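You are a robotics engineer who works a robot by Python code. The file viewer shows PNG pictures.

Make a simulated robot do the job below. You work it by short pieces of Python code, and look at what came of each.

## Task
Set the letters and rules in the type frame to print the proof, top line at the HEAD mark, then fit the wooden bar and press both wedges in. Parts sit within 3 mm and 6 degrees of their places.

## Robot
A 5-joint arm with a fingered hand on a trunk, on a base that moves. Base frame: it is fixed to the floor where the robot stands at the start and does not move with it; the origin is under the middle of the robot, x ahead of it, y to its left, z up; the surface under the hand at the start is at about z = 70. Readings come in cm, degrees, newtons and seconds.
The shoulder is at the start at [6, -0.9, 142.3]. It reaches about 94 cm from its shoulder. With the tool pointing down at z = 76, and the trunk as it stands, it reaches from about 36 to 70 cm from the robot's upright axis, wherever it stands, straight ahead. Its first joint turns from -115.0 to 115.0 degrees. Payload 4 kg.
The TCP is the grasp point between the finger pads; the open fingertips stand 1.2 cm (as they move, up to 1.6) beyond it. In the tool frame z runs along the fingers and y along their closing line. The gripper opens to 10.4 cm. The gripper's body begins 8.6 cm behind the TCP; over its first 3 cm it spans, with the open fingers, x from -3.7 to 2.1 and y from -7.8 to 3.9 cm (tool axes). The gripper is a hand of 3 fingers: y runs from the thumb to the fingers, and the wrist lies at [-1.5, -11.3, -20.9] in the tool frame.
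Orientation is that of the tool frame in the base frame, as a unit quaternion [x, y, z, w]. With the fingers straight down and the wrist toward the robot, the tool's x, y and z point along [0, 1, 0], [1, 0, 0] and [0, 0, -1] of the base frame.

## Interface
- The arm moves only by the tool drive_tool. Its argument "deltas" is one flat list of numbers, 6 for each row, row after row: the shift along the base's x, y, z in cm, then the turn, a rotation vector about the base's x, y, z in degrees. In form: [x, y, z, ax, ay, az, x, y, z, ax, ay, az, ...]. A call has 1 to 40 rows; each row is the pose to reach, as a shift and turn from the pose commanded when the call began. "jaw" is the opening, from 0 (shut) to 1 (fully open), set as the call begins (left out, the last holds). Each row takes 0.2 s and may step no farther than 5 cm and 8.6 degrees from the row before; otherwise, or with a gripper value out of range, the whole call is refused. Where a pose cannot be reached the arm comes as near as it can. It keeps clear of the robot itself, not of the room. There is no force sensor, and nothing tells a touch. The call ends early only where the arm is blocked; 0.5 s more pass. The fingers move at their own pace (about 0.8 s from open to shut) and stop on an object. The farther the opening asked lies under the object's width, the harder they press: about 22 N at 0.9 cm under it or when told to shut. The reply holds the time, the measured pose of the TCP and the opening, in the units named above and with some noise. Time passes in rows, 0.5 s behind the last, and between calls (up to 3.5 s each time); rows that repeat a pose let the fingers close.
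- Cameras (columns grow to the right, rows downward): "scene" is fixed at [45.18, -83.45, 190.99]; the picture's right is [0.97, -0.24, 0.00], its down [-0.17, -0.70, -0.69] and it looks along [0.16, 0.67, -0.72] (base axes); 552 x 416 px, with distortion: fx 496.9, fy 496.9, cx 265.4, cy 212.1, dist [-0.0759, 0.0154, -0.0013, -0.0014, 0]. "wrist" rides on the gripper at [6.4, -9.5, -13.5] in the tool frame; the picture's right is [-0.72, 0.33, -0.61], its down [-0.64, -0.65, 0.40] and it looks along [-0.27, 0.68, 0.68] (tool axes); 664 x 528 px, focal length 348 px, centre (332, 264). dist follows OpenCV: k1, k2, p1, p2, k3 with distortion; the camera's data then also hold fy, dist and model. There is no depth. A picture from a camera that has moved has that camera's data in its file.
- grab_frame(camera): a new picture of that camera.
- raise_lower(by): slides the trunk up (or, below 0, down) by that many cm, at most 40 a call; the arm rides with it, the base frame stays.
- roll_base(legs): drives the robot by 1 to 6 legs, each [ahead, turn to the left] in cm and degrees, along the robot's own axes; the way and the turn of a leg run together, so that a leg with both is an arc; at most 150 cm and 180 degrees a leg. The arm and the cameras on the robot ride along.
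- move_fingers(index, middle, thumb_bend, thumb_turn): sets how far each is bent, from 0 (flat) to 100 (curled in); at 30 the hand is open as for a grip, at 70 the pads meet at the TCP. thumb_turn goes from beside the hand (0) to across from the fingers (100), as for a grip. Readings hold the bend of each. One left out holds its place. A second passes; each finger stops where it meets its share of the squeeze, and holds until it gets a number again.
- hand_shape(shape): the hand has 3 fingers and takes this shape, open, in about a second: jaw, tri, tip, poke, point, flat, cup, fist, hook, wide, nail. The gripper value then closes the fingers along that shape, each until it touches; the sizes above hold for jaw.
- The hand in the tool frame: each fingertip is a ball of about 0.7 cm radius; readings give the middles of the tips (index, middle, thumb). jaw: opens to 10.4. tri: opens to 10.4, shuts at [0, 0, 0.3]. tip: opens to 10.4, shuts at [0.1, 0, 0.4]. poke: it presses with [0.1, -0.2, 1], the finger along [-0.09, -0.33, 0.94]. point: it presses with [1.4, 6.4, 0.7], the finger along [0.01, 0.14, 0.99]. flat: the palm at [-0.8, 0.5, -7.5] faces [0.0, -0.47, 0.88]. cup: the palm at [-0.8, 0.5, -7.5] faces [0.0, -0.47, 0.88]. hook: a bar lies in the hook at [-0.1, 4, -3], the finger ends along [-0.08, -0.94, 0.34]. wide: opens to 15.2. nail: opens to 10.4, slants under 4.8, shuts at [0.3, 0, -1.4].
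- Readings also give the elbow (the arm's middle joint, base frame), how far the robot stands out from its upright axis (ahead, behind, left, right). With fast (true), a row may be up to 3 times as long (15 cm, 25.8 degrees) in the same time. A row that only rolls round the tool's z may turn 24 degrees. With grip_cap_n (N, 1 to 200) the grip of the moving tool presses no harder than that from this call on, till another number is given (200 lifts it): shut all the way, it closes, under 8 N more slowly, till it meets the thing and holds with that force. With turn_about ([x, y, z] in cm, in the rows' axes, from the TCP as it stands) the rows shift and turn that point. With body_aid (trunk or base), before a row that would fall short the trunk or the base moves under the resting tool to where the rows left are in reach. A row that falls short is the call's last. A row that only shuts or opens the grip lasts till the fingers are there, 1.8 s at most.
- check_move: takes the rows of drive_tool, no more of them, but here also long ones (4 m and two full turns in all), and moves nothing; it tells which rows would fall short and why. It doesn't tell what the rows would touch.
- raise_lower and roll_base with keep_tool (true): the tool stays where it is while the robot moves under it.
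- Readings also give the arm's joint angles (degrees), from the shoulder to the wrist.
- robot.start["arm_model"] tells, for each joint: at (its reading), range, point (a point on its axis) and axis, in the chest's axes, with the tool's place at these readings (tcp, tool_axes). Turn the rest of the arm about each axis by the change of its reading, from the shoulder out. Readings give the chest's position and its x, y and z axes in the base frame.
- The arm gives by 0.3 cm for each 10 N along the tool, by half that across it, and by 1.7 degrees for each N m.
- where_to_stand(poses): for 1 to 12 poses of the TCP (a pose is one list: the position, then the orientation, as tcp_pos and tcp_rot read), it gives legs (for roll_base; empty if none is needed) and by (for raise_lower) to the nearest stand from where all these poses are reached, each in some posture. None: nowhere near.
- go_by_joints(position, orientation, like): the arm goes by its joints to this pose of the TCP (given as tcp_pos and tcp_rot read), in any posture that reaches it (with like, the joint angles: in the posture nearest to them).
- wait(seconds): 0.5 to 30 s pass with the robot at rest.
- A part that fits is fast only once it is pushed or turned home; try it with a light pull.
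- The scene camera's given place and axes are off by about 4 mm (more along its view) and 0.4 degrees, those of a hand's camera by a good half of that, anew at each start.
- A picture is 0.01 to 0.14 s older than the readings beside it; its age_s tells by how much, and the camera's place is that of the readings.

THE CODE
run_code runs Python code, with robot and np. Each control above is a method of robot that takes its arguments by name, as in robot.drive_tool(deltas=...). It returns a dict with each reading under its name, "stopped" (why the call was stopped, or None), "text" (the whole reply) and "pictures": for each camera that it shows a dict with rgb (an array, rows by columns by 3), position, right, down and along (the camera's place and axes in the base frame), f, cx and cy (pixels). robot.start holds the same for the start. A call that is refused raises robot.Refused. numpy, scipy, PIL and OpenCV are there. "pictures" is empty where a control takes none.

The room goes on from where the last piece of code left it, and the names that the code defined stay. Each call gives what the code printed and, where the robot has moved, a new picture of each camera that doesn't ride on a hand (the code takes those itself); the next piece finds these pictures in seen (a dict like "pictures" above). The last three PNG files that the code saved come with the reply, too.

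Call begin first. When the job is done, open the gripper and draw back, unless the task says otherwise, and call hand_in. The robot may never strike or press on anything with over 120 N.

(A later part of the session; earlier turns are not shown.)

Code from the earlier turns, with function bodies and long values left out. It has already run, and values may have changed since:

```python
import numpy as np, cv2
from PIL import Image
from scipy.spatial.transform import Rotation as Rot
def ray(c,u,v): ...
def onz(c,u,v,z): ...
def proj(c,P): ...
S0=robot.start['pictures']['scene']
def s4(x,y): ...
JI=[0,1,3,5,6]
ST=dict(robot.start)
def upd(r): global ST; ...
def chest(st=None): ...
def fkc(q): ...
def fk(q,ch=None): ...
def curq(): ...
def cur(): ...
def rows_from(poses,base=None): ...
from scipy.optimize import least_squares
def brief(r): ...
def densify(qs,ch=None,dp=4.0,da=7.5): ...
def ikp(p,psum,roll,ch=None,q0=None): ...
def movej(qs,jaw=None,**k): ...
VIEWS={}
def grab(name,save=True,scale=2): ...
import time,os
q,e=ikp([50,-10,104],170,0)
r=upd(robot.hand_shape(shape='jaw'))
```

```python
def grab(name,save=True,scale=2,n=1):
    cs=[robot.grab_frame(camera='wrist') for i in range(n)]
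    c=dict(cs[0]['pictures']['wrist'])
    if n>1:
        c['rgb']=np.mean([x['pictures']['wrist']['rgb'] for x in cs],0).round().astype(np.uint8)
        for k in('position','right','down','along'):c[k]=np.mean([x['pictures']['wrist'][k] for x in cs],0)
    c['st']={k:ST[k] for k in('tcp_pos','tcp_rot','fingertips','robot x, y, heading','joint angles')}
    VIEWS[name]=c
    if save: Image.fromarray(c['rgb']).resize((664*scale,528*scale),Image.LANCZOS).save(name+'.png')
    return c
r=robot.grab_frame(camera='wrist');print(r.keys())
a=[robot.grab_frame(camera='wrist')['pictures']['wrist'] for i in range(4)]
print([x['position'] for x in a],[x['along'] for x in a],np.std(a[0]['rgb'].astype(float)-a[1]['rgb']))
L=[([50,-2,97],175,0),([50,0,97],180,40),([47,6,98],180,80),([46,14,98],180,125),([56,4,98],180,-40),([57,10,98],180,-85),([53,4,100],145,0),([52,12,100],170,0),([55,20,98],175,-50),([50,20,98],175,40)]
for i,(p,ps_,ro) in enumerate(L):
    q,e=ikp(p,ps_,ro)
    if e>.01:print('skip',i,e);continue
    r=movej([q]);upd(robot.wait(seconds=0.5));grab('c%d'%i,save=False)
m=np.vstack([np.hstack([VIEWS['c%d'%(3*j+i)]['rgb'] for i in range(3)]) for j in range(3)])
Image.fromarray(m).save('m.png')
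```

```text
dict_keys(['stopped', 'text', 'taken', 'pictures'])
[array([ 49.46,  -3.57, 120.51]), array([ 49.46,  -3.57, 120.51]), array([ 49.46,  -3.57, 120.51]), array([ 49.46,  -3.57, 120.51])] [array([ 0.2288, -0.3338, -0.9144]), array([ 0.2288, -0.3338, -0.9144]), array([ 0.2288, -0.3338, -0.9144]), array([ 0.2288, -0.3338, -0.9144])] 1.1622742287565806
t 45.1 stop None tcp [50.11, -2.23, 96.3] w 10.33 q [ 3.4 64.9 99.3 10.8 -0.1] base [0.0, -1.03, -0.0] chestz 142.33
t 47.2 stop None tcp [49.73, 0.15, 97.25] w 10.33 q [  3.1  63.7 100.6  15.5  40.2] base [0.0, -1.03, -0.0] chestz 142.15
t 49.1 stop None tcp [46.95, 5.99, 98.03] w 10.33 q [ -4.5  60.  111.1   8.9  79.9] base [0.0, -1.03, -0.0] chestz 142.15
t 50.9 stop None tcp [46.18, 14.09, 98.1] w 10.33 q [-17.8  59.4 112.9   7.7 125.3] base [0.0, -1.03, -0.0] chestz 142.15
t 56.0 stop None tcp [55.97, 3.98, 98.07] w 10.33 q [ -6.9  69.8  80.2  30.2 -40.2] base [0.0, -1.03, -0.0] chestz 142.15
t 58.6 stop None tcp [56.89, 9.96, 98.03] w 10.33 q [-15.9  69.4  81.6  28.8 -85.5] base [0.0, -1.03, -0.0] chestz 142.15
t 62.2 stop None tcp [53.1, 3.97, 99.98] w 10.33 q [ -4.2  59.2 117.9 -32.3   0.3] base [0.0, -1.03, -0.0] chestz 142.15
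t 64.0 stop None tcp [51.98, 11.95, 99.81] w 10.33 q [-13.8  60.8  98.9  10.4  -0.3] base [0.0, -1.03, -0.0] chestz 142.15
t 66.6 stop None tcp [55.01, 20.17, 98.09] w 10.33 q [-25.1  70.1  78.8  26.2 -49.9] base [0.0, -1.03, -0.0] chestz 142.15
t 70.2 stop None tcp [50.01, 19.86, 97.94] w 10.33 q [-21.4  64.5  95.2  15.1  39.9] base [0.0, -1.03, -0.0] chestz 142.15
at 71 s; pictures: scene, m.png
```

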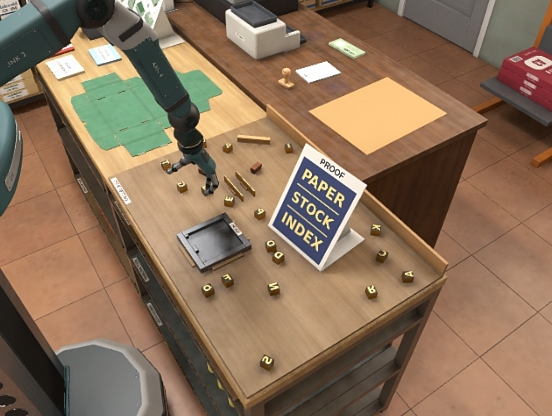

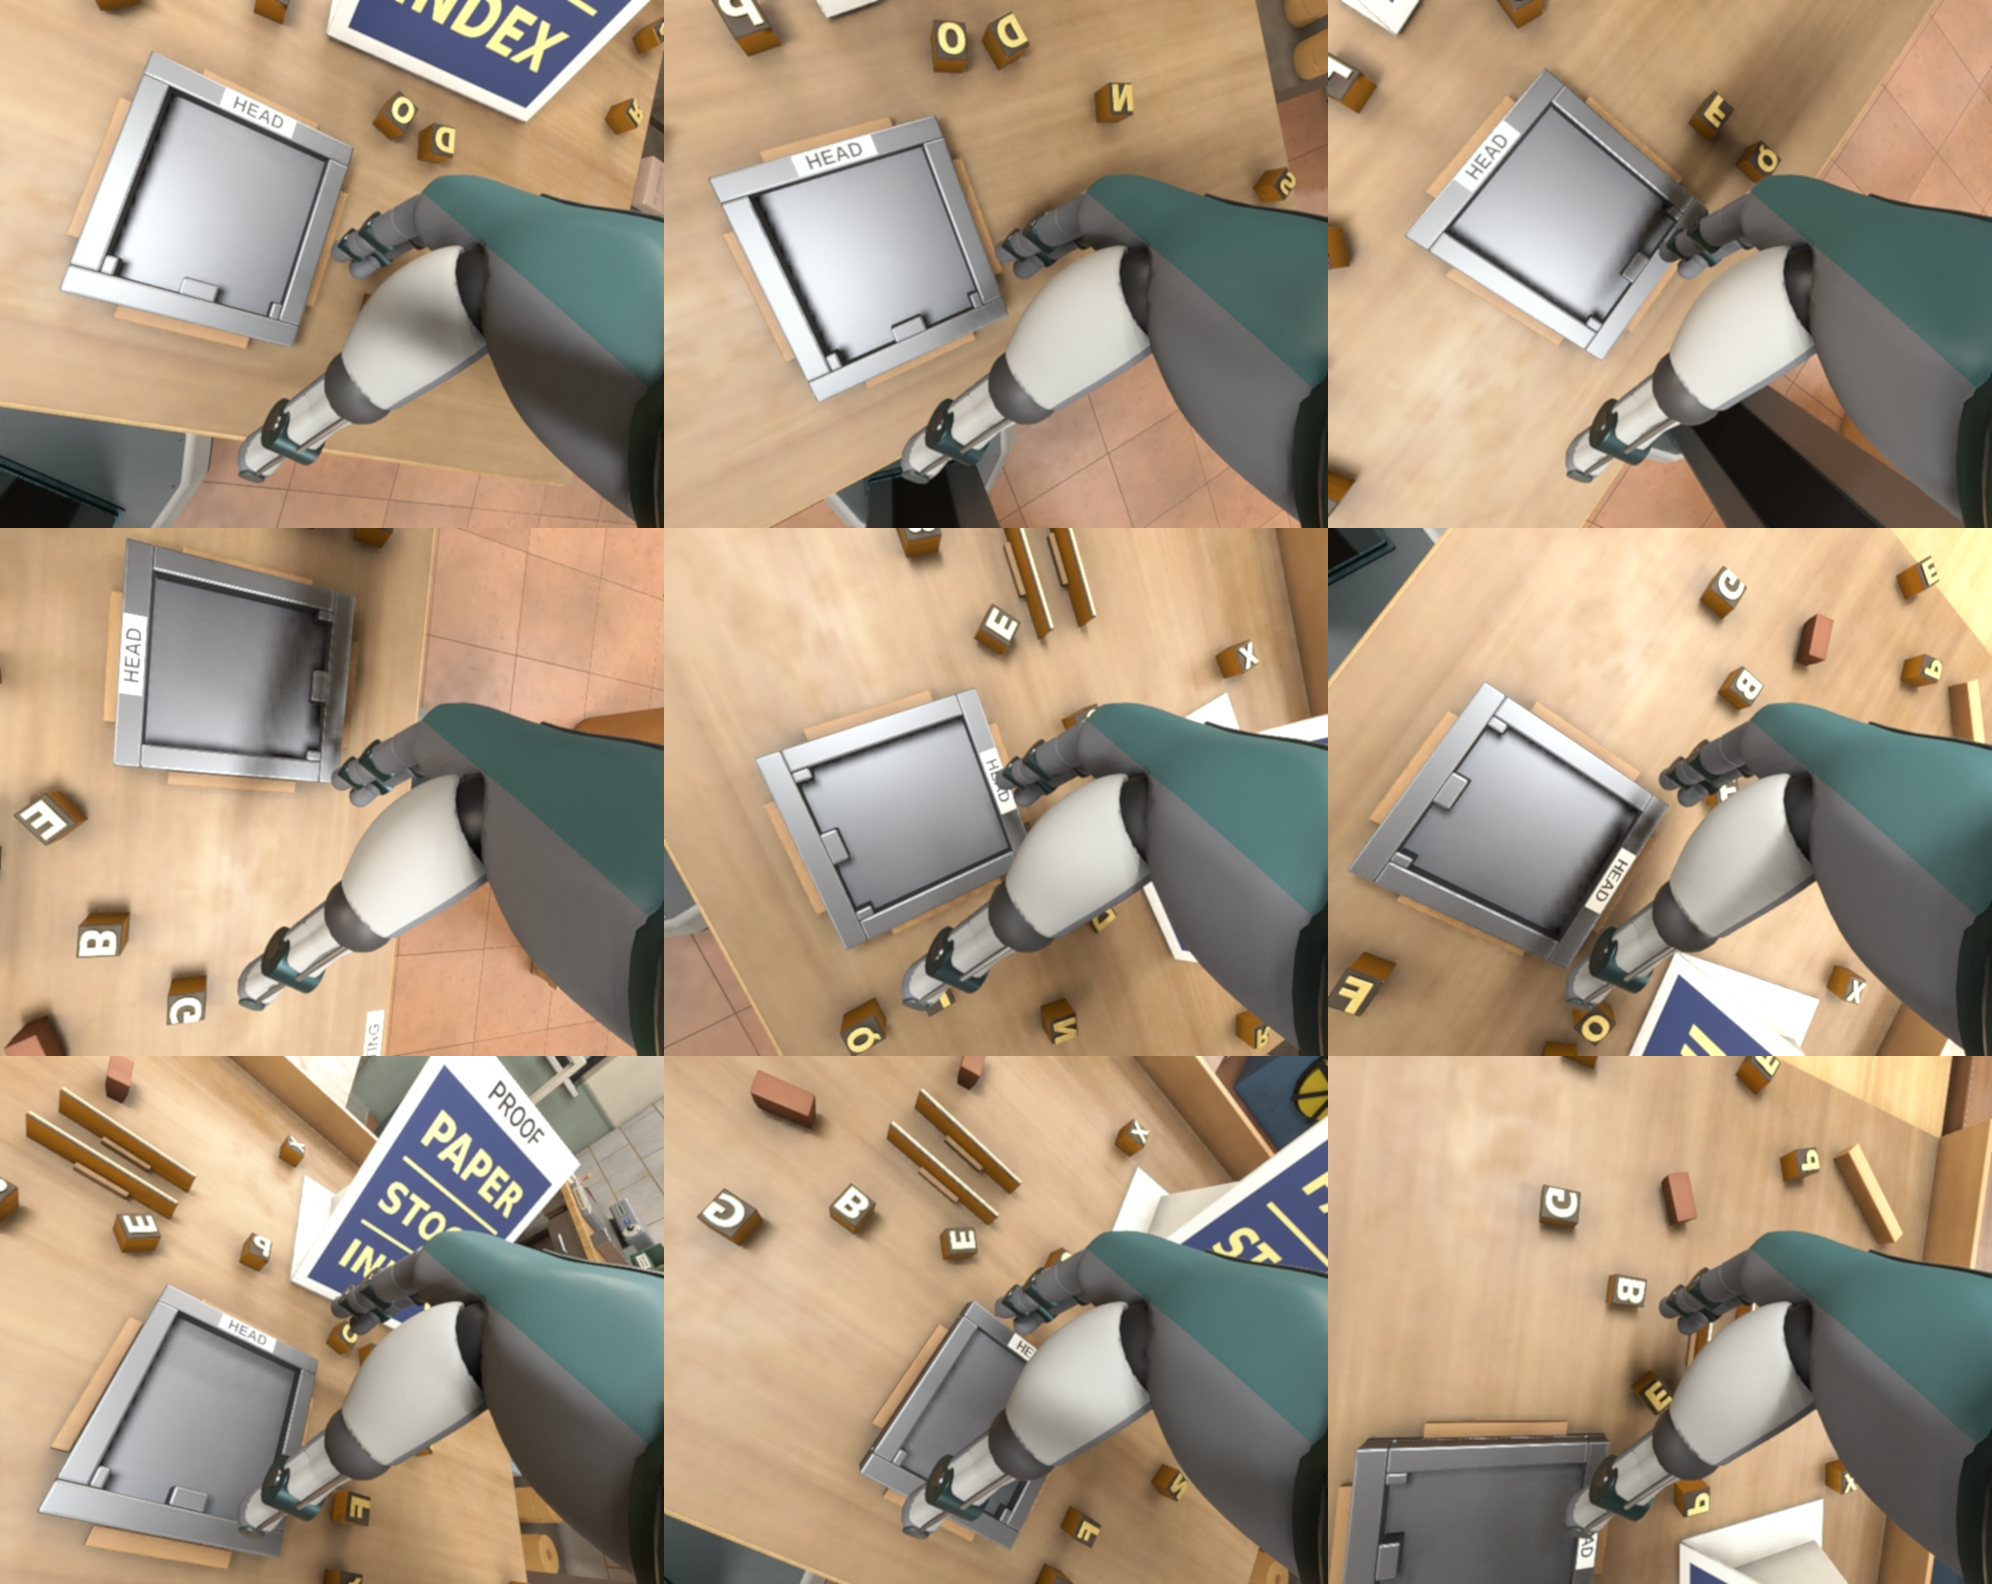

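```python
for k in ['c%d'%i for i in range(10)]:
    c=VIEWS[k];p=np.array(c['st']['tcp_pos']);R=Rot.from_quat(c['st']['tcp_rot']).as_matrix()
    print(k,(R.T@(c['position']-p)).round(2),(R.T@c['along']).round(4),(R.T@c['right']).round(4))
def tri(obs):
    A=np.zeros((3,3));b=np.zeros(3)
    for c,u,v in obs:
        d=ray(c,u,v);M=np.eye(3)-np.outer(d,d);A+=M;b+=M@c['position']
    P=np.linalg.solve(A,b);return P,[float(np.linalg.norm(proj(c,P)[0]-[u,v]).round(1)) for c,u,v in obs]
V=VIEWS
print('HL',tri([(V['c0'],152,52),(V['c1'],710-664,180),(V['c2'],1406-1328,234),(V['c3'],114,764-528),(V['c4'],975-664,689-528),(V['c6'],167,1285-1056)]))
print('FL',tri([(V['c0'],61,289),(V['c1'],817-664,401),(V['c2'],1601-1328,359),(V['c4'],756-664,760-528),(V['c5'],1484-1328,683-528),(V['c6'],39,1510-1056)]))
print('FR',tri([(V['c0'],294,346),(V['c1'],1007-664,314),(V['c4'],847-664,949-528),(V['c5'],1349-1328,869-528)]))
print('O',tri([(V['c0'],403,110),(V['c1'],951-664,39),(V['c5'],1596-1328,1028-528),(V['v4'],195,72)]))
def ortho(c,ctr,z,half=(3,3),res=0.04,yaw=0,img=None):
    # picture up = direction yaw (deg), right = yaw-90
    hx,hy=half;nx=int(round(2*hx/res));ny=int(round(2*hy/res))
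    u=(np.arange(nx)-(nx-1)/2)*res;v=(np.arange(ny)-(ny-1)/2)*res
    U,Vv=np.meshgrid(u,v);a=np.radians(yaw);up=np.array([np.cos(a),np.sin(a)]);rt=np.array([np.sin(a),-np.cos(a)])
    P=np.stack([ctr[0]+U*rt[0]-Vv*up[0],ctr[1]+U*rt[1]-Vv*up[1],np.full_like(U,z)],-1).reshape(-1,3)
    px=proj(c,P).astype(np.float32);px[((P-c['position'])@c['along'])<1]=-99
    px=px.reshape(ny,nx,2)
    return cv2.remap(c['rgb'] if img is None else img,px[...,0],px[...,1],cv2.INTER_CUBIC)
im=ortho(S0,(70,8),88.4,(58,38),0.08,19)
Image.fromarray(im).save('a.png')
```

```text
c0 [  6.49  -9.49 -13.68] [-0.2672  0.6845  0.6784] [-0.7175  0.3285 -0.6142]
c1 [  6.51  -9.42 -13.58] [-0.2699  0.6844  0.6773] [-0.7185  0.325  -0.6149]
c2 [  6.52  -9.47 -13.59] [-0.2687  0.6841  0.678 ] [-0.7195  0.3255 -0.6135]
c3 [  6.44  -9.48 -13.58] [-0.266   0.685   0.6783] [-0.7195  0.3272 -0.6126]
c4 [  6.19  -9.37 -13.62] [-0.2695  0.6841  0.6778] [-0.7182  0.3262 -0.6147]
c5 [  6.29  -9.39 -13.58] [-0.2685  0.6851  0.677 ] [-0.7199  0.3244 -0.6138]
c6 [  6.5   -9.55 -13.48] [-0.2699  0.6839  0.6779] [-0.7184  0.3256 -0.6147]
c7 [  6.3   -9.27 -13.52] [-0.2705  0.6841  0.6774] [-0.7192  0.3241 -0.6146]
c8 [  6.37  -9.57 -13.53] [-0.2701  0.6856  0.6761] [-0.7175  0.3249 -0.6161]
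c9 [  6.39  -9.55 -13.52] [-0.2657  0.682   0.6815] [-0.7209  0.3288 -0.6101]
HL (array([58.52487638, 14.37676587, 88.53680409]), [4.5, 0.9, 3.2, 3.7, 1.3, 2.7])
FL (array([43.79498423,  9.53659908, 88.39363224]), [2.7, 2.6, 2.5, 2.3, 3.1, 1.9])
FR (array([48.40546595, -4.09240921, 88.54055112]), [2.4, 1.9, 1.5, 3.8])
O (array([67.88389566, -0.36273509, 89.37789474]), [1.6, 1.4, 1.3, 1.2])
at 71 s; pictures: a.png
```

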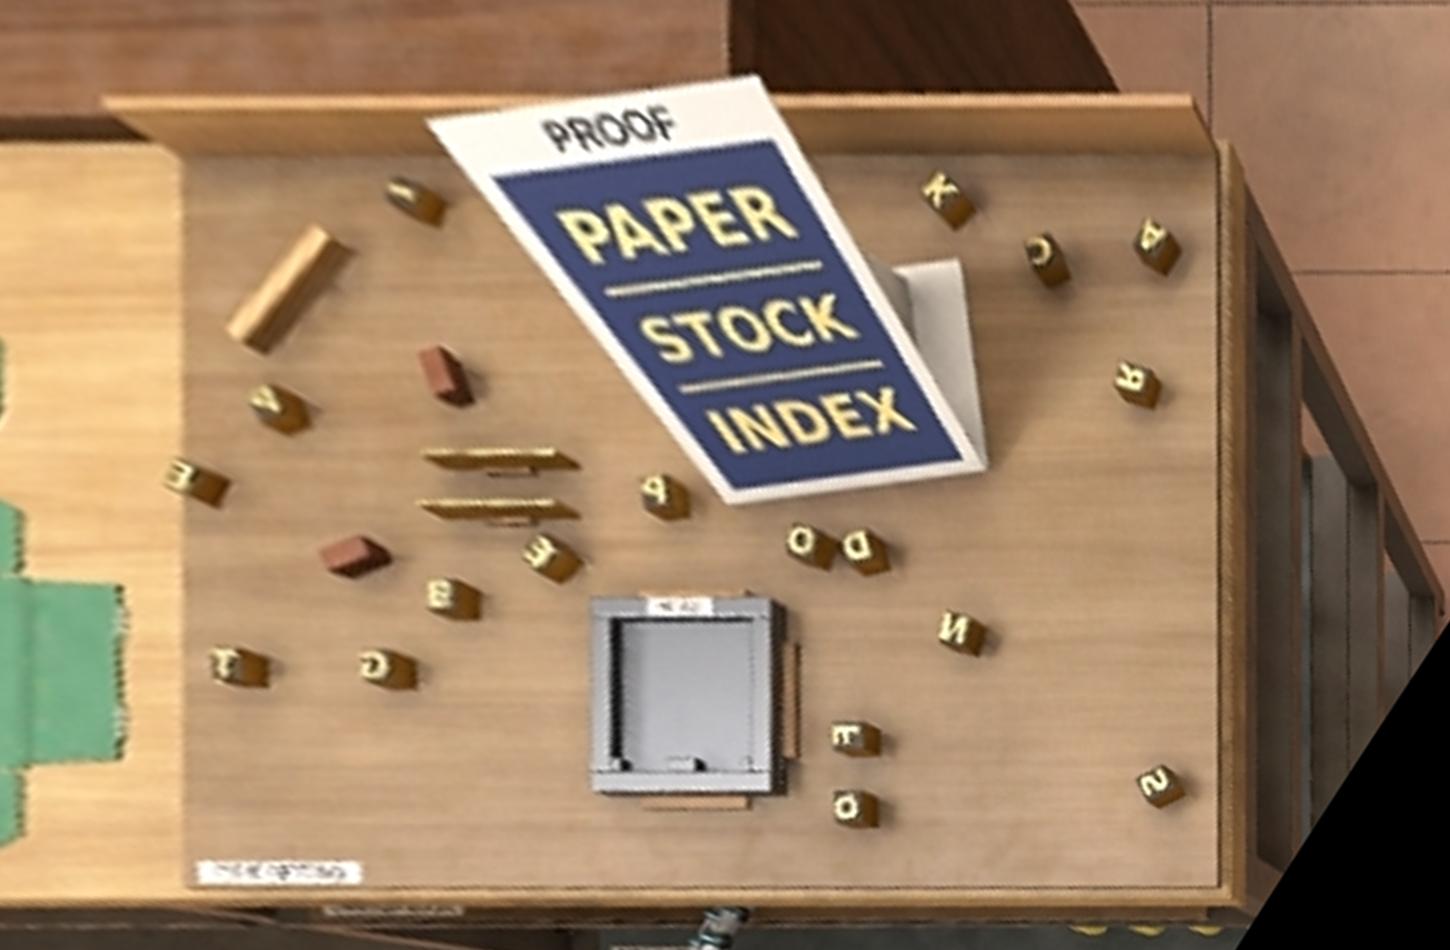

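```python
def o2w(x,y,ctr=(70,8),half=(58,38),res=0.08,yaw=19,z=88.4):
    u=x*res-half[0];v=y*res-half[1];a=np.radians(yaw)
    return np.array([ctr[0]+u*np.sin(a)-v*np.cos(a),ctr[1]-u*np.cos(a)-v*np.sin(a),z])
raw=dict(I=(403,191),K=(939,187),C=(1042,248),A=(1151,234),R=(1131,377),P2=(265,399),E2=(180,474),P1=(656,488),O=(801,540),D=(858,545),E1=(539,552),B=(440,594),G=(374,663),T=(224,661),N=(952,627),F=(846,734),Q=(846,805),S=(1154,781))
LP={k:onz(S0,*proj(S0,o2w(*v))[0],89.3) for k,v in raw.items()}
LP['X']=onz(V['v2'],1059/2,311/2,89.3)
for k,v in LP.items():print(k,v.round(1),end='; ')
HM=np.zeros((528,664),np.uint8)
cv2.fillPoly(HM,[np.array([(328,245),(345,222),(372,205),(415,188),(435,170),(480,170),(545,190),(664,210),(664,528),(620,528),(520,430),(487,360),(392,420),(330,452),(310,468),(270,486),(236,484),(234,445),(258,420),(275,394),(320,365),(338,345),(345,305),(362,283),(345,275)])],255)
def visible(c,P,m=22):
    if (P-c['position'])@c['along']<5:return False
    u,v=proj(c,P)[0]
    if not(m<u<664-m and m<v<528-m):return False
    return not HM[int(v)-m+4:int(v)+m-4,int(u)-m+4:int(u)+m-4].any()
tiles=[]
for k,P in LP.items():
    row=[ortho(c,P,89.3,(2.6,2.6),0.04,19) for n,c in V.items() if visible(c,P) and ray(c,*proj(c,P)[0])[2]<-0.6][:7]
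    row+=[np.zeros((130,130,3),np.uint8)]*(7-len(row));tiles.append(np.hstack(row))
tiles.append(tiles[0]*0)
Image.fromarray(np.hstack([np.vstack(tiles[:10]),np.vstack(tiles[10:])])).save('a.png')
```

```text
I [82.7 38.7 89.3]; K [96.9 -1.4 89.3]; C [ 95.  -10.7  89.3]; A [ 98.8 -18.5  89.3]; R [ 87.6 -20.7  89.3]; P2 [63.6 43.6 89.3]; E2 [55.8 48.1 89.3]; P1 [67.  12.  89.3]; O [66.9 -0.2 89.3]; D [68.  -4.6 89.3]; E1 [59.2 19.2 89.3]; B [53.5 25.5 89.3]; G [46.6 28.7 89.3]; T [42.9 40.  89.3]; N [ 64.2 -13.7  89.3]; F [53.5 -8.6 89.3]; Q [ 48.2 -10.4  89.3]; S [ 57.9 -32.9  89.3]; X [84.4 18.3 89.3];
at 71 s; pictures: a.png
```

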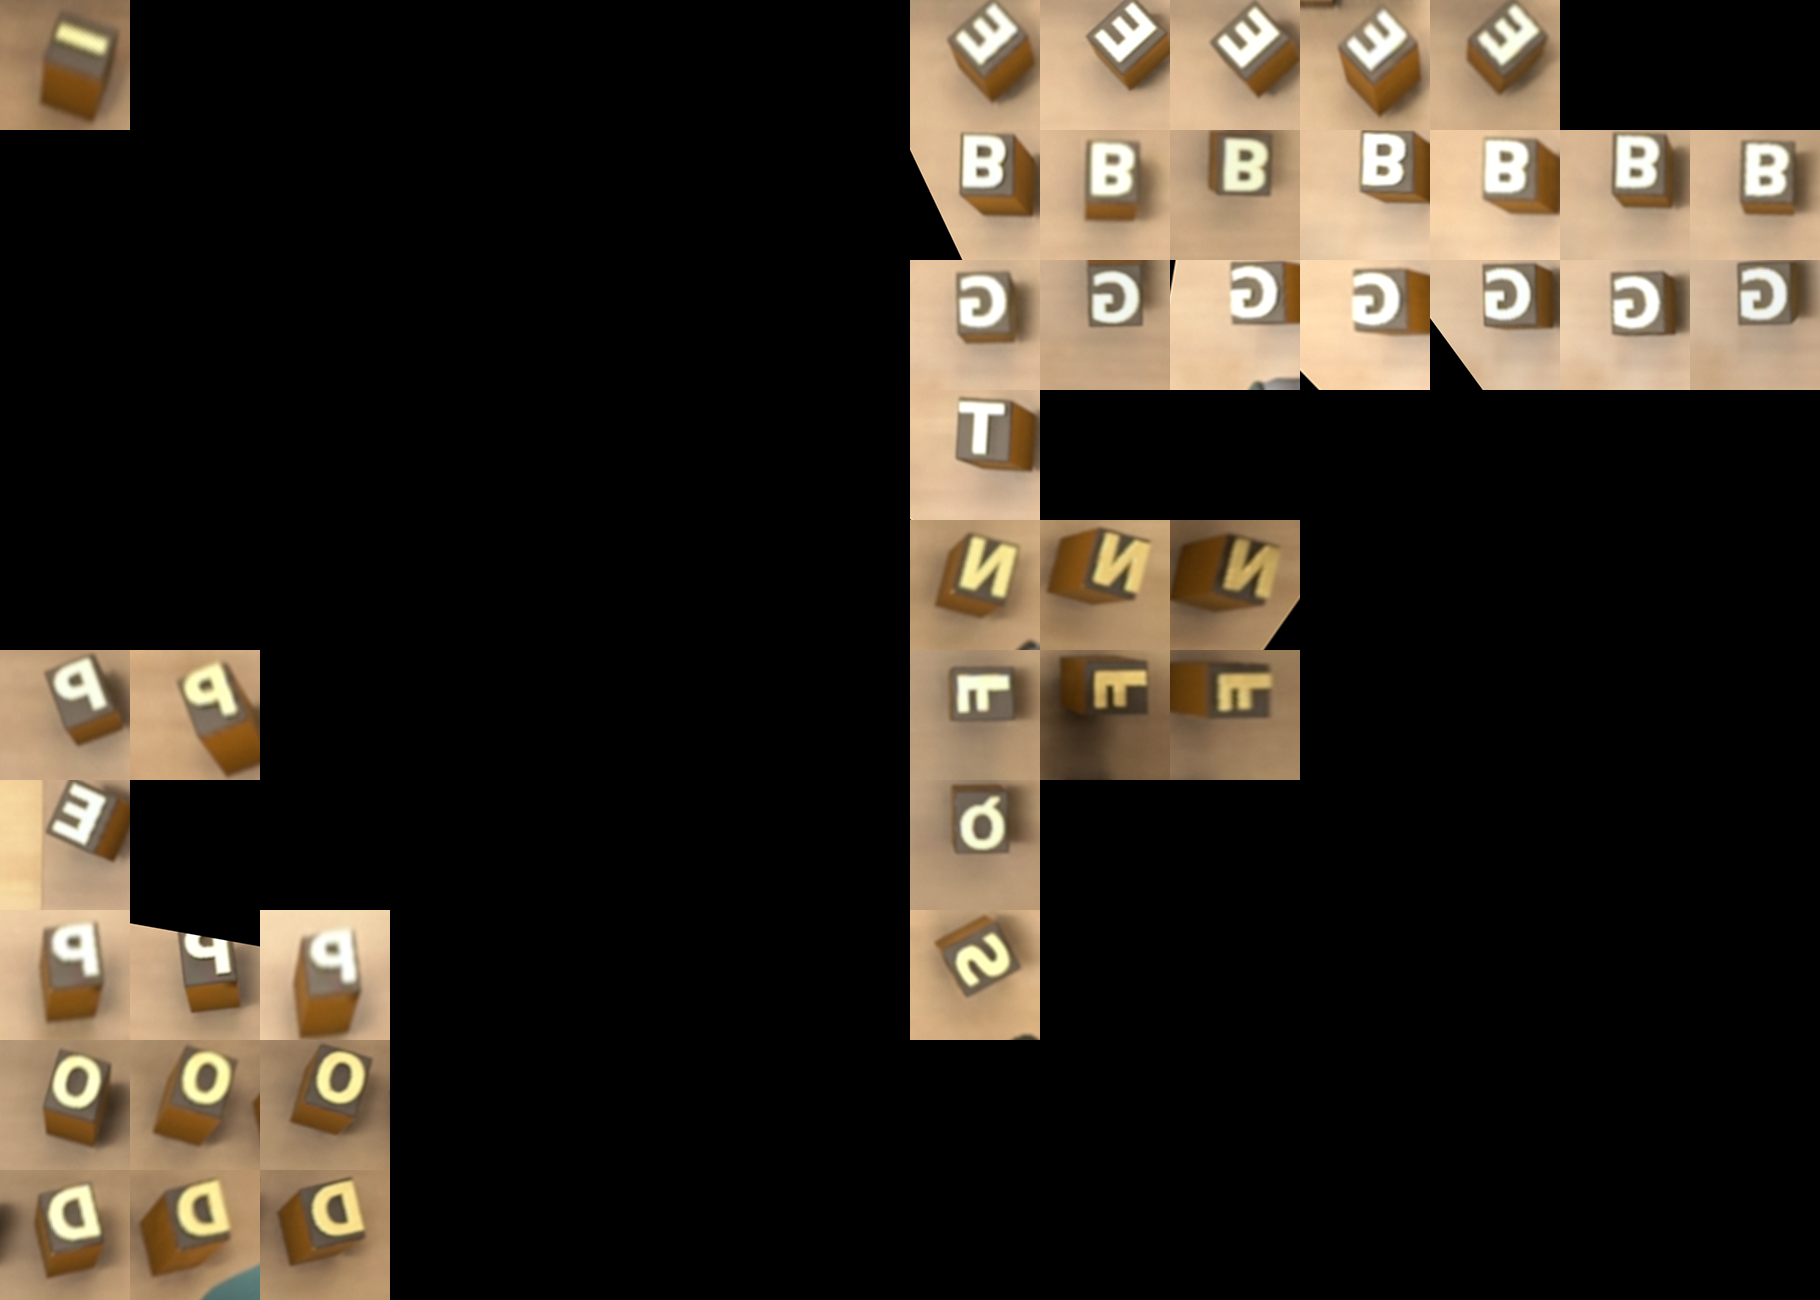

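```python
from scipy import ndimage as ndi
def glyph(c,P,z=89.3,yaw=19,half=2.4):
    im=ortho(c,P,z,(half,half),0.04,yaw).astype(float);G=im[...,1];n=G.shape[0]
    bord=np.concatenate([G[:4].ravel(),G[-4:].ravel(),G[:,:4].ravel(),G[:,-4:].ravel()]);tg=np.percentile(bord,70)
    gg=np.percentile(G[n//4:-n//4,n//4:-n//4],96);th=(tg+gg)/2
    lab,k=ndi.label(G>th)
    if k==0:return None
    best=None
    for i in range(1,k+1):
        m=lab==i;a=m.sum()*0.0016
        if a<0.4 or a>3.2:continue
        cy,cx=ndi.center_of_mass(m);d=np.hypot(cy-n/2,cx-n/2)
        if best is None or d<best[0]:best=(d,cx,cy,a,m)
    if best is None:return None
    d,cx,cy,a,m=best
    return o2w(cx+.5,cy+.5,P,(half,half),0.04,yaw,z),a,m
OBS=[]
for k in LP:
    for it in range(2):
        g=[(n,glyph(c,LP[k])) for n,c in V.items() if visible(c,LP[k],20) and ray(c,*proj(c,LP[k])[0])[2]<-0.6]
        g=[(n,x) for n,x in g if x]
        if g:LP[k]=np.median([x[0] for n,x in g],0)
    print(k,LP[k].round(2),[(n,round(x[1],1)) for n,x in g])
    if len(g)>1:
        for n,x in g:OBS.append((k,n,proj(V[n],x[0])[0]))
def corr(c,h):
    M=np.stack([c['right'],c['down'],c['along']],1);U,_,Wt=np.linalg.svd(M);M=U@Wt
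    M2=M@Rot.from_rotvec(np.radians(h[3:6])).as_matrix()
    d=dict(c);d['position']=c['position']+M@h[:3];d['right'],d['down'],d['along']=M2.T
    if len(h)>6:d['f']=c['f']*(1+h[6]/100)
    return d
man={'HL':[('c0',152,52),('c1',46,180),('c2',78,234),('c3',114,236),('c4',311,161),('c6',167,229)],'FL':[('c0',61,289),('c1',153,401),('c2',273,359),('c4',92,232),('c5',156,155),('c6',39,454)],'FR':[('c0',294,346),('c1',343,314),('c4',183,421),('c5',21,341)]}
keys=sorted(set(o[0] for o in OBS))
def res(x):
    h=x[:6];z=x[6];cs={n:corr(c,h) for n,c in V.items()};out=[]
    for k,n,uv in OBS:
        i=keys.index(k);out+=list(proj(cs[n],[x[7+2*i],x[8+2*i],z])[0]-uv)
    o=7+2*len(keys)
    for j,(k,l) in enumerate(man.items()):
        for n,u,v in l: out+=list(0.6*(proj(cs[n],[x[o+1+2*j],x[o+2+2*j],x[o]])[0]-[u,v]))
    out+=list(h[:3]/0.5)+list(h[3:]/0.5)
    return np.array(out)
x0=np.r_[np.zeros(6),89.3,np.ravel([LP[k][:2] for k in keys]),88.5,58.5,14.4,43.8,9.5,48.4,-4.1]
s=least_squares(res,x0,loss='soft_l1');print(s.x[:7].round(3),s.x[-7:].round(2),np.sqrt(np.mean(res(x0)**2)),np.sqrt(np.mean(s.fun**2)))
for i,(k,n,uv) in enumerate(OBS):print(k,n,s.fun[2*i:2*i+2].round(1),end=' | ')
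```

```text
I [83.95 38.35 89.3 ] [('v3', np.float64(1.1))]
K [96.88 -1.41 89.3 ] []
C [ 94.97 -10.71  89.3 ] []
A [ 98.83 -18.52  89.3 ] []
R [ 87.6  -20.71  89.3 ] []
P2 [64.89 43.43 89.3 ] [('v3', np.float64(1.9)), ('c8', np.float64(2.0))]
E2 [57.12 47.83 89.3 ] [('v3', np.float64(1.8))]
P1 [68.22 11.94 89.3 ] [('v1', np.float64(1.7)), ('c6', np.float64(1.7)), ('c9', np.float64(1.8))]
O [68.03 -0.32 89.3 ] [('v4', np.float64(2.0)), ('c0', np.float64(2.1)), ('c1', np.float64(2.0))]
D [69.03 -4.66 89.3 ] [('v4', np.float64(2.4)), ('c0', np.float64(2.4)), ('c1', np.float64(2.3))]
E1 [60.46 18.93 89.3 ] [('v1', np.float64(2.0)), ('c3', np.float64(2.0)), ('c4', np.float64(2.1)), ('c6', np.float64(1.9)), ('c7', np.float64(1.9)), ('c9', np.float64(2.0))]
B [54.87 25.54 89.3 ] [('v1', np.float64(2.4)), ('v2', np.float64(2.5)), ('v3', np.float64(2.4)), ('c3', np.float64(2.4)), ('c7', np.float64(2.4)), ('c8', np.float64(2.4)), ('c9', np.float64(2.4))]
G [47.76 28.61 89.3 ] [('v2', np.float64(2.0)), ('v3', np.float64(1.9)), ('c3', np.float64(1.9)), ('c5', np.float64(2.1)), ('c7', np.float64(1.9)), ('c8', np.float64(1.9)), ('c9', np.float64(1.9))]
T [44.24 40.18 89.3 ] [('v2', np.float64(1.5))]
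N [ 65.09 -14.1   89.3 ] [('v4', np.float64(2.4)), ('c1', np.float64(2.4)), ('c4', np.float64(2.2))]
F [54.5  -8.41 89.3 ] [('v2', np.float64(1.3)), ('v4', np.float64(1.7)), ('c2', np.float64(1.3)), ('c5', np.float64(1.8)), ('c7', np.float64(1.6))]
Q [ 49.   -10.44  89.3 ] [('v4', np.float64(1.7))]
S [ 58.56 -32.97  89.3 ] [('v5', np.float64(1.8))]
X [84.42 18.28 89.3 ] []
[ 1.3100e-01  9.1000e-02  4.1300e-01 -2.8000e-02 -2.2200e-01 -5.1000e-02
  8.8921e+01] [88.47 58.41 14.21 43.94  9.38 48.5  -4.07] 1.5401766582722969 0.7866165623471696
P2 v3 [-0.6  0.2] | P2 c8 [0.6 0.3] | P1 v1 [-0.9  0.4] | P1 c6 [-0.4  0. ] | P1 c9 [ 1.4 -0.7] | O v4 [ 0.3 -0.6] | O c0 [0.1 1.4] | O c1 [-0.7  0.1] | D v4 [ 0.2 -0.7] | D c0 [0.1 1.4] | D c1 [-0.5  0. ] | E1 v1 [0.1 0.9] | E1 c3 [-0.1  0.1] | E1 c4 [ 0.1 -0.4] | E1 c6 [-0.2 -0.1] | E1 c7 [-0.7  0. ] | E1 c9 [ 1.4 -0.4] | B v1 [0.1 1.8] | B v2 [ 2.1 -0.5] | B v3 [-0.2 -0.5] | B c3 [0.2 0.2] | B c7 [-2.2 -0. ] | B c8 [ 0.7 -0. ] | B c9 [0.7 0. ] | G v2 [ 1.9 -0.4] | G v3 [-0.7 -0.4] | G c3 [0.  0.1] | G c5 [-1.5  0.2] | G c7 [-3.2  0.2] | G c8 [0.7 0. ] | G c9 [ 1.  -0.1] | N v4 [ 0.6 -0.3] | N c1 [0.4 0.3] | N c4 [-0.3 -1.2] | F v2 [ 2.1 -0.8] | F v4 [ 0.3 -1.3] | F c2 [0.2 2. ] | F c5 [-0.2  0.1] | F c7 [-0.6  0.7] |
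at 71 s; pictures: none, as the robot has not moved
```

```python
D=[]
for i in range(14):
    r=upd(robot.wait(seconds=0.5));c=robot.grab_frame(camera='wrist')['pictures']['wrist']
    D.append(np.r_[r['tcp_pos'],c['position'],fk(curq())[0],curq(),r['chest position'],c['along']*57.3,r['robot x, y, heading']])
    if i==0:im0=c['rgb']
D=np.array(D);np.set_printoptions(suppress=True,linewidth=200,precision=3)
print(D[:6]);print(D.mean(0));print(D.std(0));print(np.abs(im0.astype(float)-c['rgb']).mean())
import glob
try:
    import matplotlib;print(glob.glob(os.path.dirname(matplotlib.__file__)+'/mpl-data/fonts/ttf/DejaVuSans*'))
except Exception as e:print(e)
```

```text
[[ 50.02   19.89   97.92   51.08   25.27  114.79   49.95   19.9    97.861 -21.4    64.5    95.1    15.1    39.7    -0.01   -0.94  142.15    7.214 -15.202 -54.773   0.     -1.03   -0.   ]
 [ 50.03   19.89   97.92   51.08   25.27  114.79   49.95   19.9    97.861 -21.4    64.5    95.1    15.1    39.7    -0.01   -0.94  142.15    7.22  -15.202 -54.773   0.     -1.03   -0.   ]
 [ 50.03   19.89   97.92   51.08   25.27  114.79   49.95   19.9    97.861 -21.4    64.5    95.1    15.1    39.7    -0.01   -0.94  142.15    7.22  -15.202 -54.773   0.     -1.03   -0.   ]
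 [ 50.02   19.89   97.92   51.08   25.27  114.79   49.95   19.9    97.861 -21.4    64.5    95.1    15.1    39.7    -0.01   -0.94  142.15    7.22  -15.202 -54.773   0.     -1.03   -0.   ]
 [ 50.03   19.89   97.92   51.08   25.27  114.79   49.95   19.9    97.861 -21.4    64.5    95.1    15.1    39.7    -0.01   -0.94  142.15    7.22  -15.202 -54.773   0.     -1.03   -0.   ]
 [ 50.03   19.89   97.92   51.08   25.27  114.79   49.95   19.9    97.861 -21.4    64.5    95.1    15.1    39.7    -0.01   -0.94  142.15    7.22  -15.202 -54.773   0.     -1.03   -0.   ]]
[ 50.026  19.89   97.92   51.08   25.27  114.79   49.95   19.9    97.861 -21.4    64.5    95.1    15.1    39.7    -0.01   -0.94  142.15    7.219 -15.201 -54.773   0.     -1.03    0.   ]
[0.005 0.    0.    0.    0.    0.    0.    0.    0.    0.    0.    0.    0.    0.    0.    0.    0.    0.001 0.001 0.    0.    0.    0.   ]
3.4868355999756604
No module named 'matplotlib'
at 78 s; pictures: scene
```

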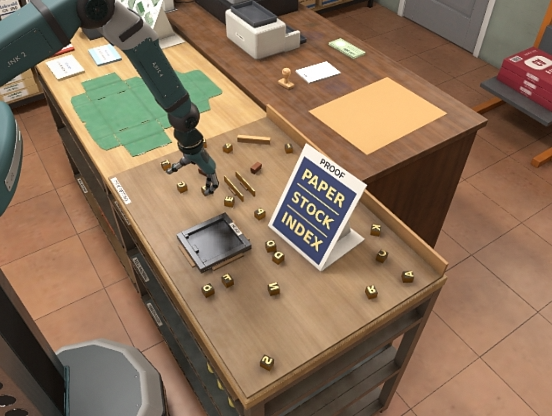

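```python
CS=['c%d'%i for i in range(10)]
def tcpof(c): return np.array(c['st']['tcp_pos']),Rot.from_quat(c['st']['tcp_rot']).as_matrix()
def camM(c):
    M=np.stack([c['right'],c['down'],c['along']],1);U,_,Wt=np.linalg.svd(M);return U@Wt
MT=np.mean([tcpof(V[k])[1].T@(V[k]['position']-tcpof(V[k])[0]) for k in CS],0)
MR=Rot.from_matrix([tcpof(V[k])[1].T@camM(V[k]) for k in CS]).mean().as_matrix()
def fromtool(c,p,R):
    d=dict(c);d['position']=p+R@MT;d['right'],d['down'],d['along']=(R@MR).T;return d
CH=chest()
alts={'cam':{k:V[k] for k in CS},'tcp':{k:fromtool(V[k],*tcpof(V[k])) for k in CS},'fk':{k:fromtool(V[k],*fk(np.array(V[k]['st']['joint angles'])[JI],(CH[0]+[0,0,.18 if k=='c0' else 0],CH[1]))) for k in CS}}
O2=[o for o in OBS if o[1] in CS and o[0]!='F']
for nm,VV in alts.items():
    def res(x):
        h=x[:6];z=x[6];cs={n:corr(c,h) for n,c in VV.items()};out=[]
        for k,n,uv in O2:
            i=keys.index(k);out+=list(proj(cs[n],[x[7+2*i],x[8+2*i],z])[0]-uv)
        o=7+2*len(keys)
        for j,(k,l) in enumerate(man.items()):
            for n,u,v in l: out+=list(0.6*(proj(cs[n],[x[o+1+2*j],x[o+2+2*j],x[o]])[0]-[u,v]))
        out+=list(h[:3]/0.5)+list(h[3:]/0.5)
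        return np.array(out)
    s=least_squares(res,x0);print(nm,s.x[:7].round(3),s.x[-7:].round(2),np.sqrt(np.mean(s.fun[:2*len(O2)]**2)),np.sqrt(np.mean(s.fun[2*len(O2):]**2)))
for k in CS:
    print(k,alts['cam'][k]['position']-alts['tcp'][k]['position'],alts['fk'][k]['position']-alts['tcp'][k]['position'])
print(glob.glob('/usr/share/fonts/**/*.ttf',recursive=True)[:20])
```

```text
cam [ 0.26   0.195  0.404  0.255 -0.527 -0.214 88.885] [88.53 58.38 14.26 43.91  9.34 48.53 -4.09] 0.6448248526877187 0.5968189392349882
tcp [ 0.098  0.229  0.04  -0.037  0.079  0.418 89.42 ] [88.73 58.33 14.15 43.82  9.38 48.28 -4.16] 0.6881298700827024 0.6517675089380901
fk [ 0.231  0.245  0.164  0.023 -0.286  0.307 89.14 ] [88.7  58.28 14.16 43.79  9.37 48.28 -4.14] 0.40614813491918933 0.5138679424862177
c0 [0.035 0.088 0.109] [-0.105  0.098  0.168]
c1 [ 0.099  0.054 -0.007] [ 0.05  -0.035 -0.04 ]
c2 [0.117 0.021 0.026] [ 0.032  0.013 -0.071]
c3 [0.046 0.001 0.026] [-0.023 -0.091 -0.06 ]
c4 [ 0.216 -0.069 -0.01 ] [ 0.071 -0.054 -0.112]
c5 [ 0.096  0.075 -0.03 ] [-0.1   -0.032 -0.163]
c6 [-0.099  0.095 -0.084] [-0.082  0.063 -0.129]
c7 [ 0.168 -0.063 -0.128] [ 0.073 -0.07  -0.141]
c8 [ 0.001 -0.117  0.036] [-0.028 -0.124 -0.109]
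c9 [-0.108  0.022  0.008] [-0.08  -0.028 -0.043]
[]
at 78 s; pictures: none, as the robot has not moved
```

```python
HE=s.x[:6].copy()
def camfk(c):
    st=c['st'];ch=(np.array(st['chest position']),np.array(st['chest axes']).T) if 'chest position' in st else CH
    return corr(fromtool(c,*fk(np.array(st['joint angles'])[JI],ch)),HE)
W={k:corr(alts['fk'][k],HE) for k in CS}
FC=np.array([53.28,5.01]);FY=18.35
def grid(im,half,res,step=1):
    im=im.copy();h,w=im.shape[:2]
    for i in range(-int(half[0]),int(half[0])+1,step):
        x=int(round((w-1)/2+i/res));cv2.line(im,(x,0),(x,8),(255,0,0),1);cv2.line(im,(x,h-9),(x,h-1),(255,0,0),1)
    for i in range(-int(half[1]),int(half[1])+1,step):
        y=int(round((h-1)/2+i/res));cv2.line(im,(0,y),(8,y),(255,0,0),1);cv2.line(im,(w-9,y),(w-1,y),(255,0,0),1)
    return im
ims=[grid(ortho(W[k],FC,88.7,(9,9),0.025,FY),(9,9),0.025) for k in('c0','c1','c3','c5')]
Image.fromarray(np.vstack([np.hstack(ims[:2]),np.hstack(ims[2:])])).save('a.png')
```

```text
at 78 s; pictures: a.png
```

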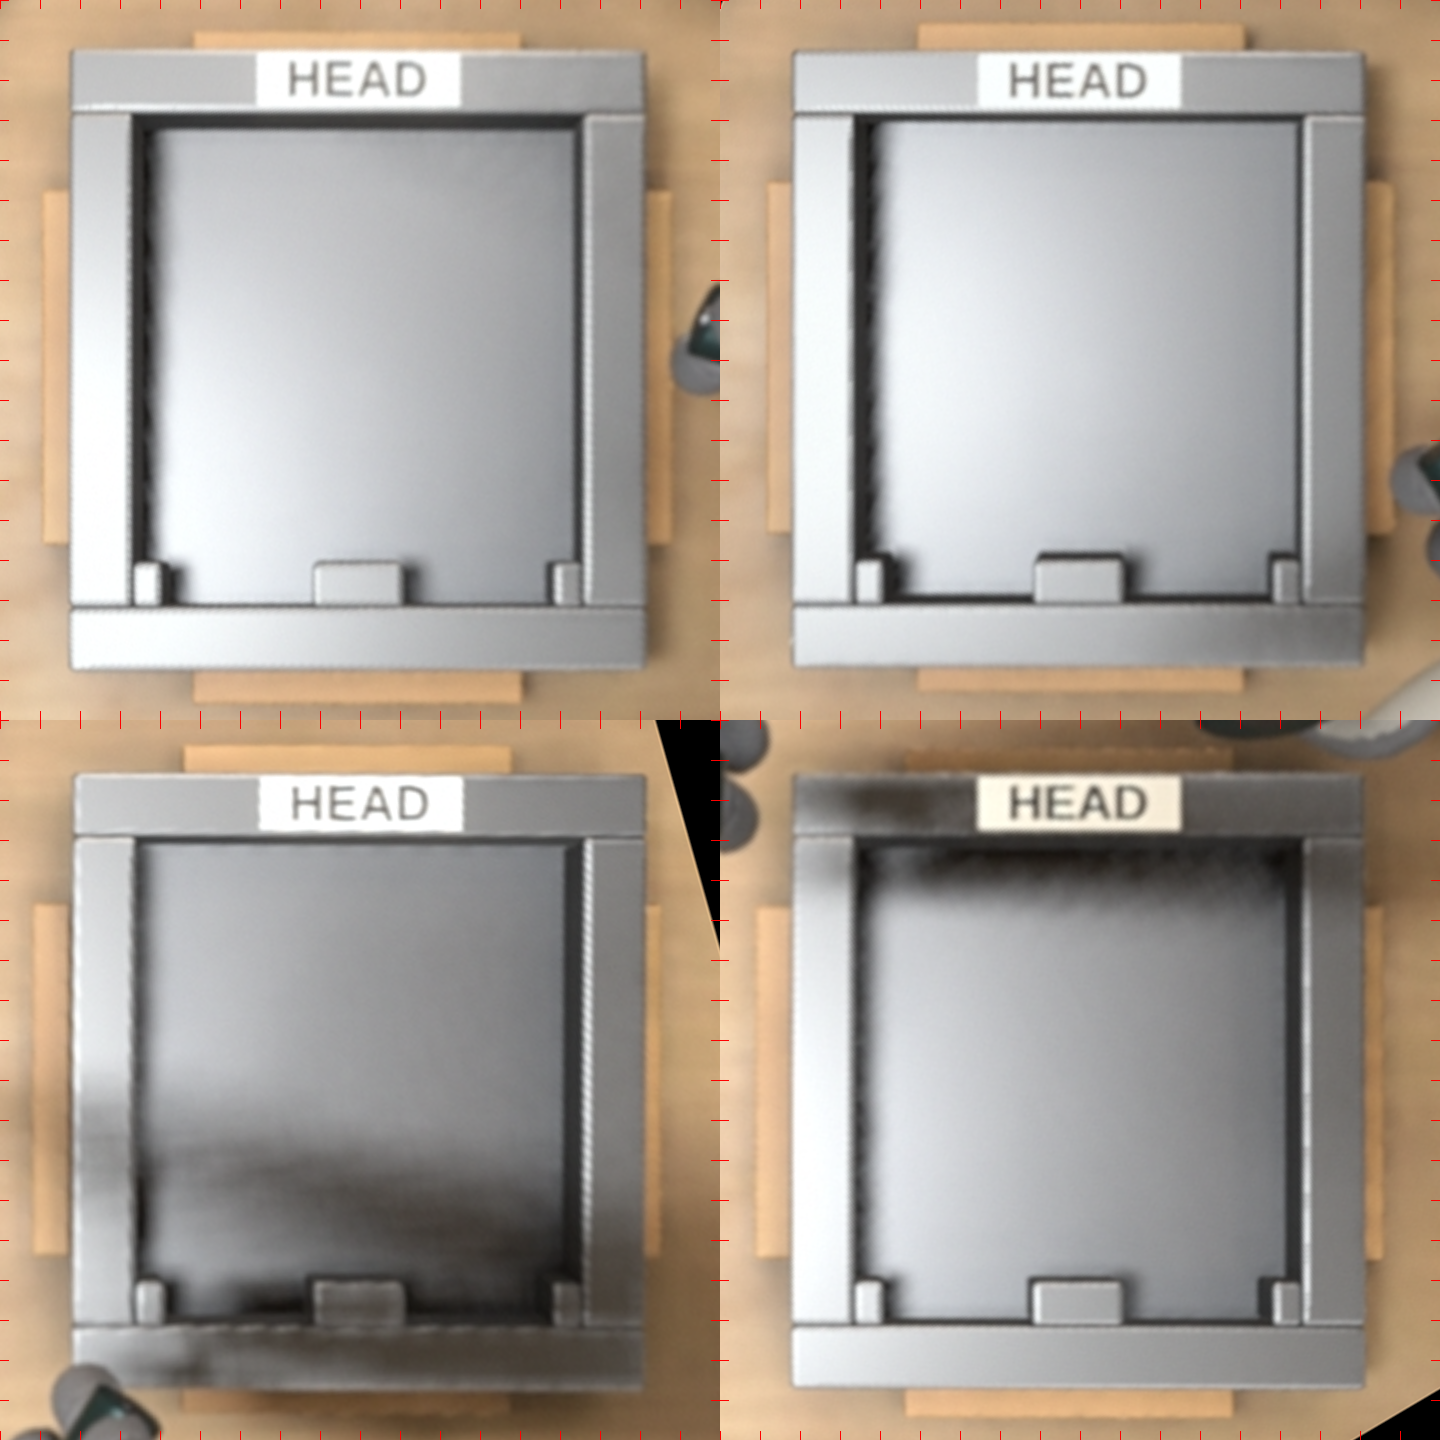

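```python
def grab(name,save=False,scale=2):
    c=dict(robot.grab_frame(camera='wrist')['pictures']['wrist'])
    c['st']={k:ST[k] for k in('tcp_pos','tcp_rot','fingertips','robot x, y, heading','joint angles','chest position','chest axes','grip_width')}
    RAW[name]=c;d=camfk(c);W[name]=d
    if save: Image.fromarray(c['rgb']).resize((int(664*scale),int(528*scale)),Image.LANCZOS).save(name+'.png')
    return d
RAW={k:V[k] for k in CS}
def mont(names,cols=3,fn='m.png'):
    ims=[W[n]['rgb'] if isinstance(n,str) else n for n in names]
    while len(ims)%cols:ims.append(ims[0]*0)
    Image.fromarray(np.vstack([np.hstack(ims[i:i+cols]) for i in range(0,len(ims),cols)])).save(fn)
q,e=ikp([42,0,106],175,0);movej([q]);print(q)
for i,(az,ps_,ro) in enumerate([(50,185,0),(105,185,0),(105,185,100),(105,130,0),(60,120,0)]):
    qq=q.copy();qq[0]=az;qq[3]=ps_-qq[1]-qq[2];qq[4]=ro
    movej([qq]);grab('s%d'%i)
mont(['s%d'%i for i in range(5)])
```

```text
t 79.7 stop None tcp [42.0, 0.18, 106.2] w 10.33 q [  0.6  44.4 123.8   6.9   0.1] base [0.0, -1.03, -0.0] chestz 142.15
[  0.839  44.624 123.501   6.876   0.   ]
t 81.8 stop None tcp [27.36, -24.37, 106.81] w 10.33 q [ 50.5  44.6 123.6  17.   -0.4] base [0.0, -1.03, -0.0] chestz 142.27
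t 84.0 stop None tcp [-0.4, -32.41, 106.74] w 10.33 q [104.4  44.9 123.   17.2   0.6] base [0.0, -1.03, -0.0] chestz 142.27
t 87.4 stop None tcp [-0.72, -37.92, 106.07] w 10.33 q [105.1  44.9 123.3  17.2  99.9] base [0.0, -1.03, -0.0] chestz 142.29
t 91.0 stop None tcp [-6.32, -52.55, 112.06] w 10.33 q [105.2  44.5 123.8 -38.5  -0.3] base [0.0, -1.03, -0.0] chestz 142.29
t 93.8 stop None tcp [34.96, -48.78, 114.77] w 10.33 q [ 60.3  45.  123.7 -48.6  -0.3] base [0.0, -1.03, -0.0] chestz 142.29
at 94 s; pictures: scene, m.png
```

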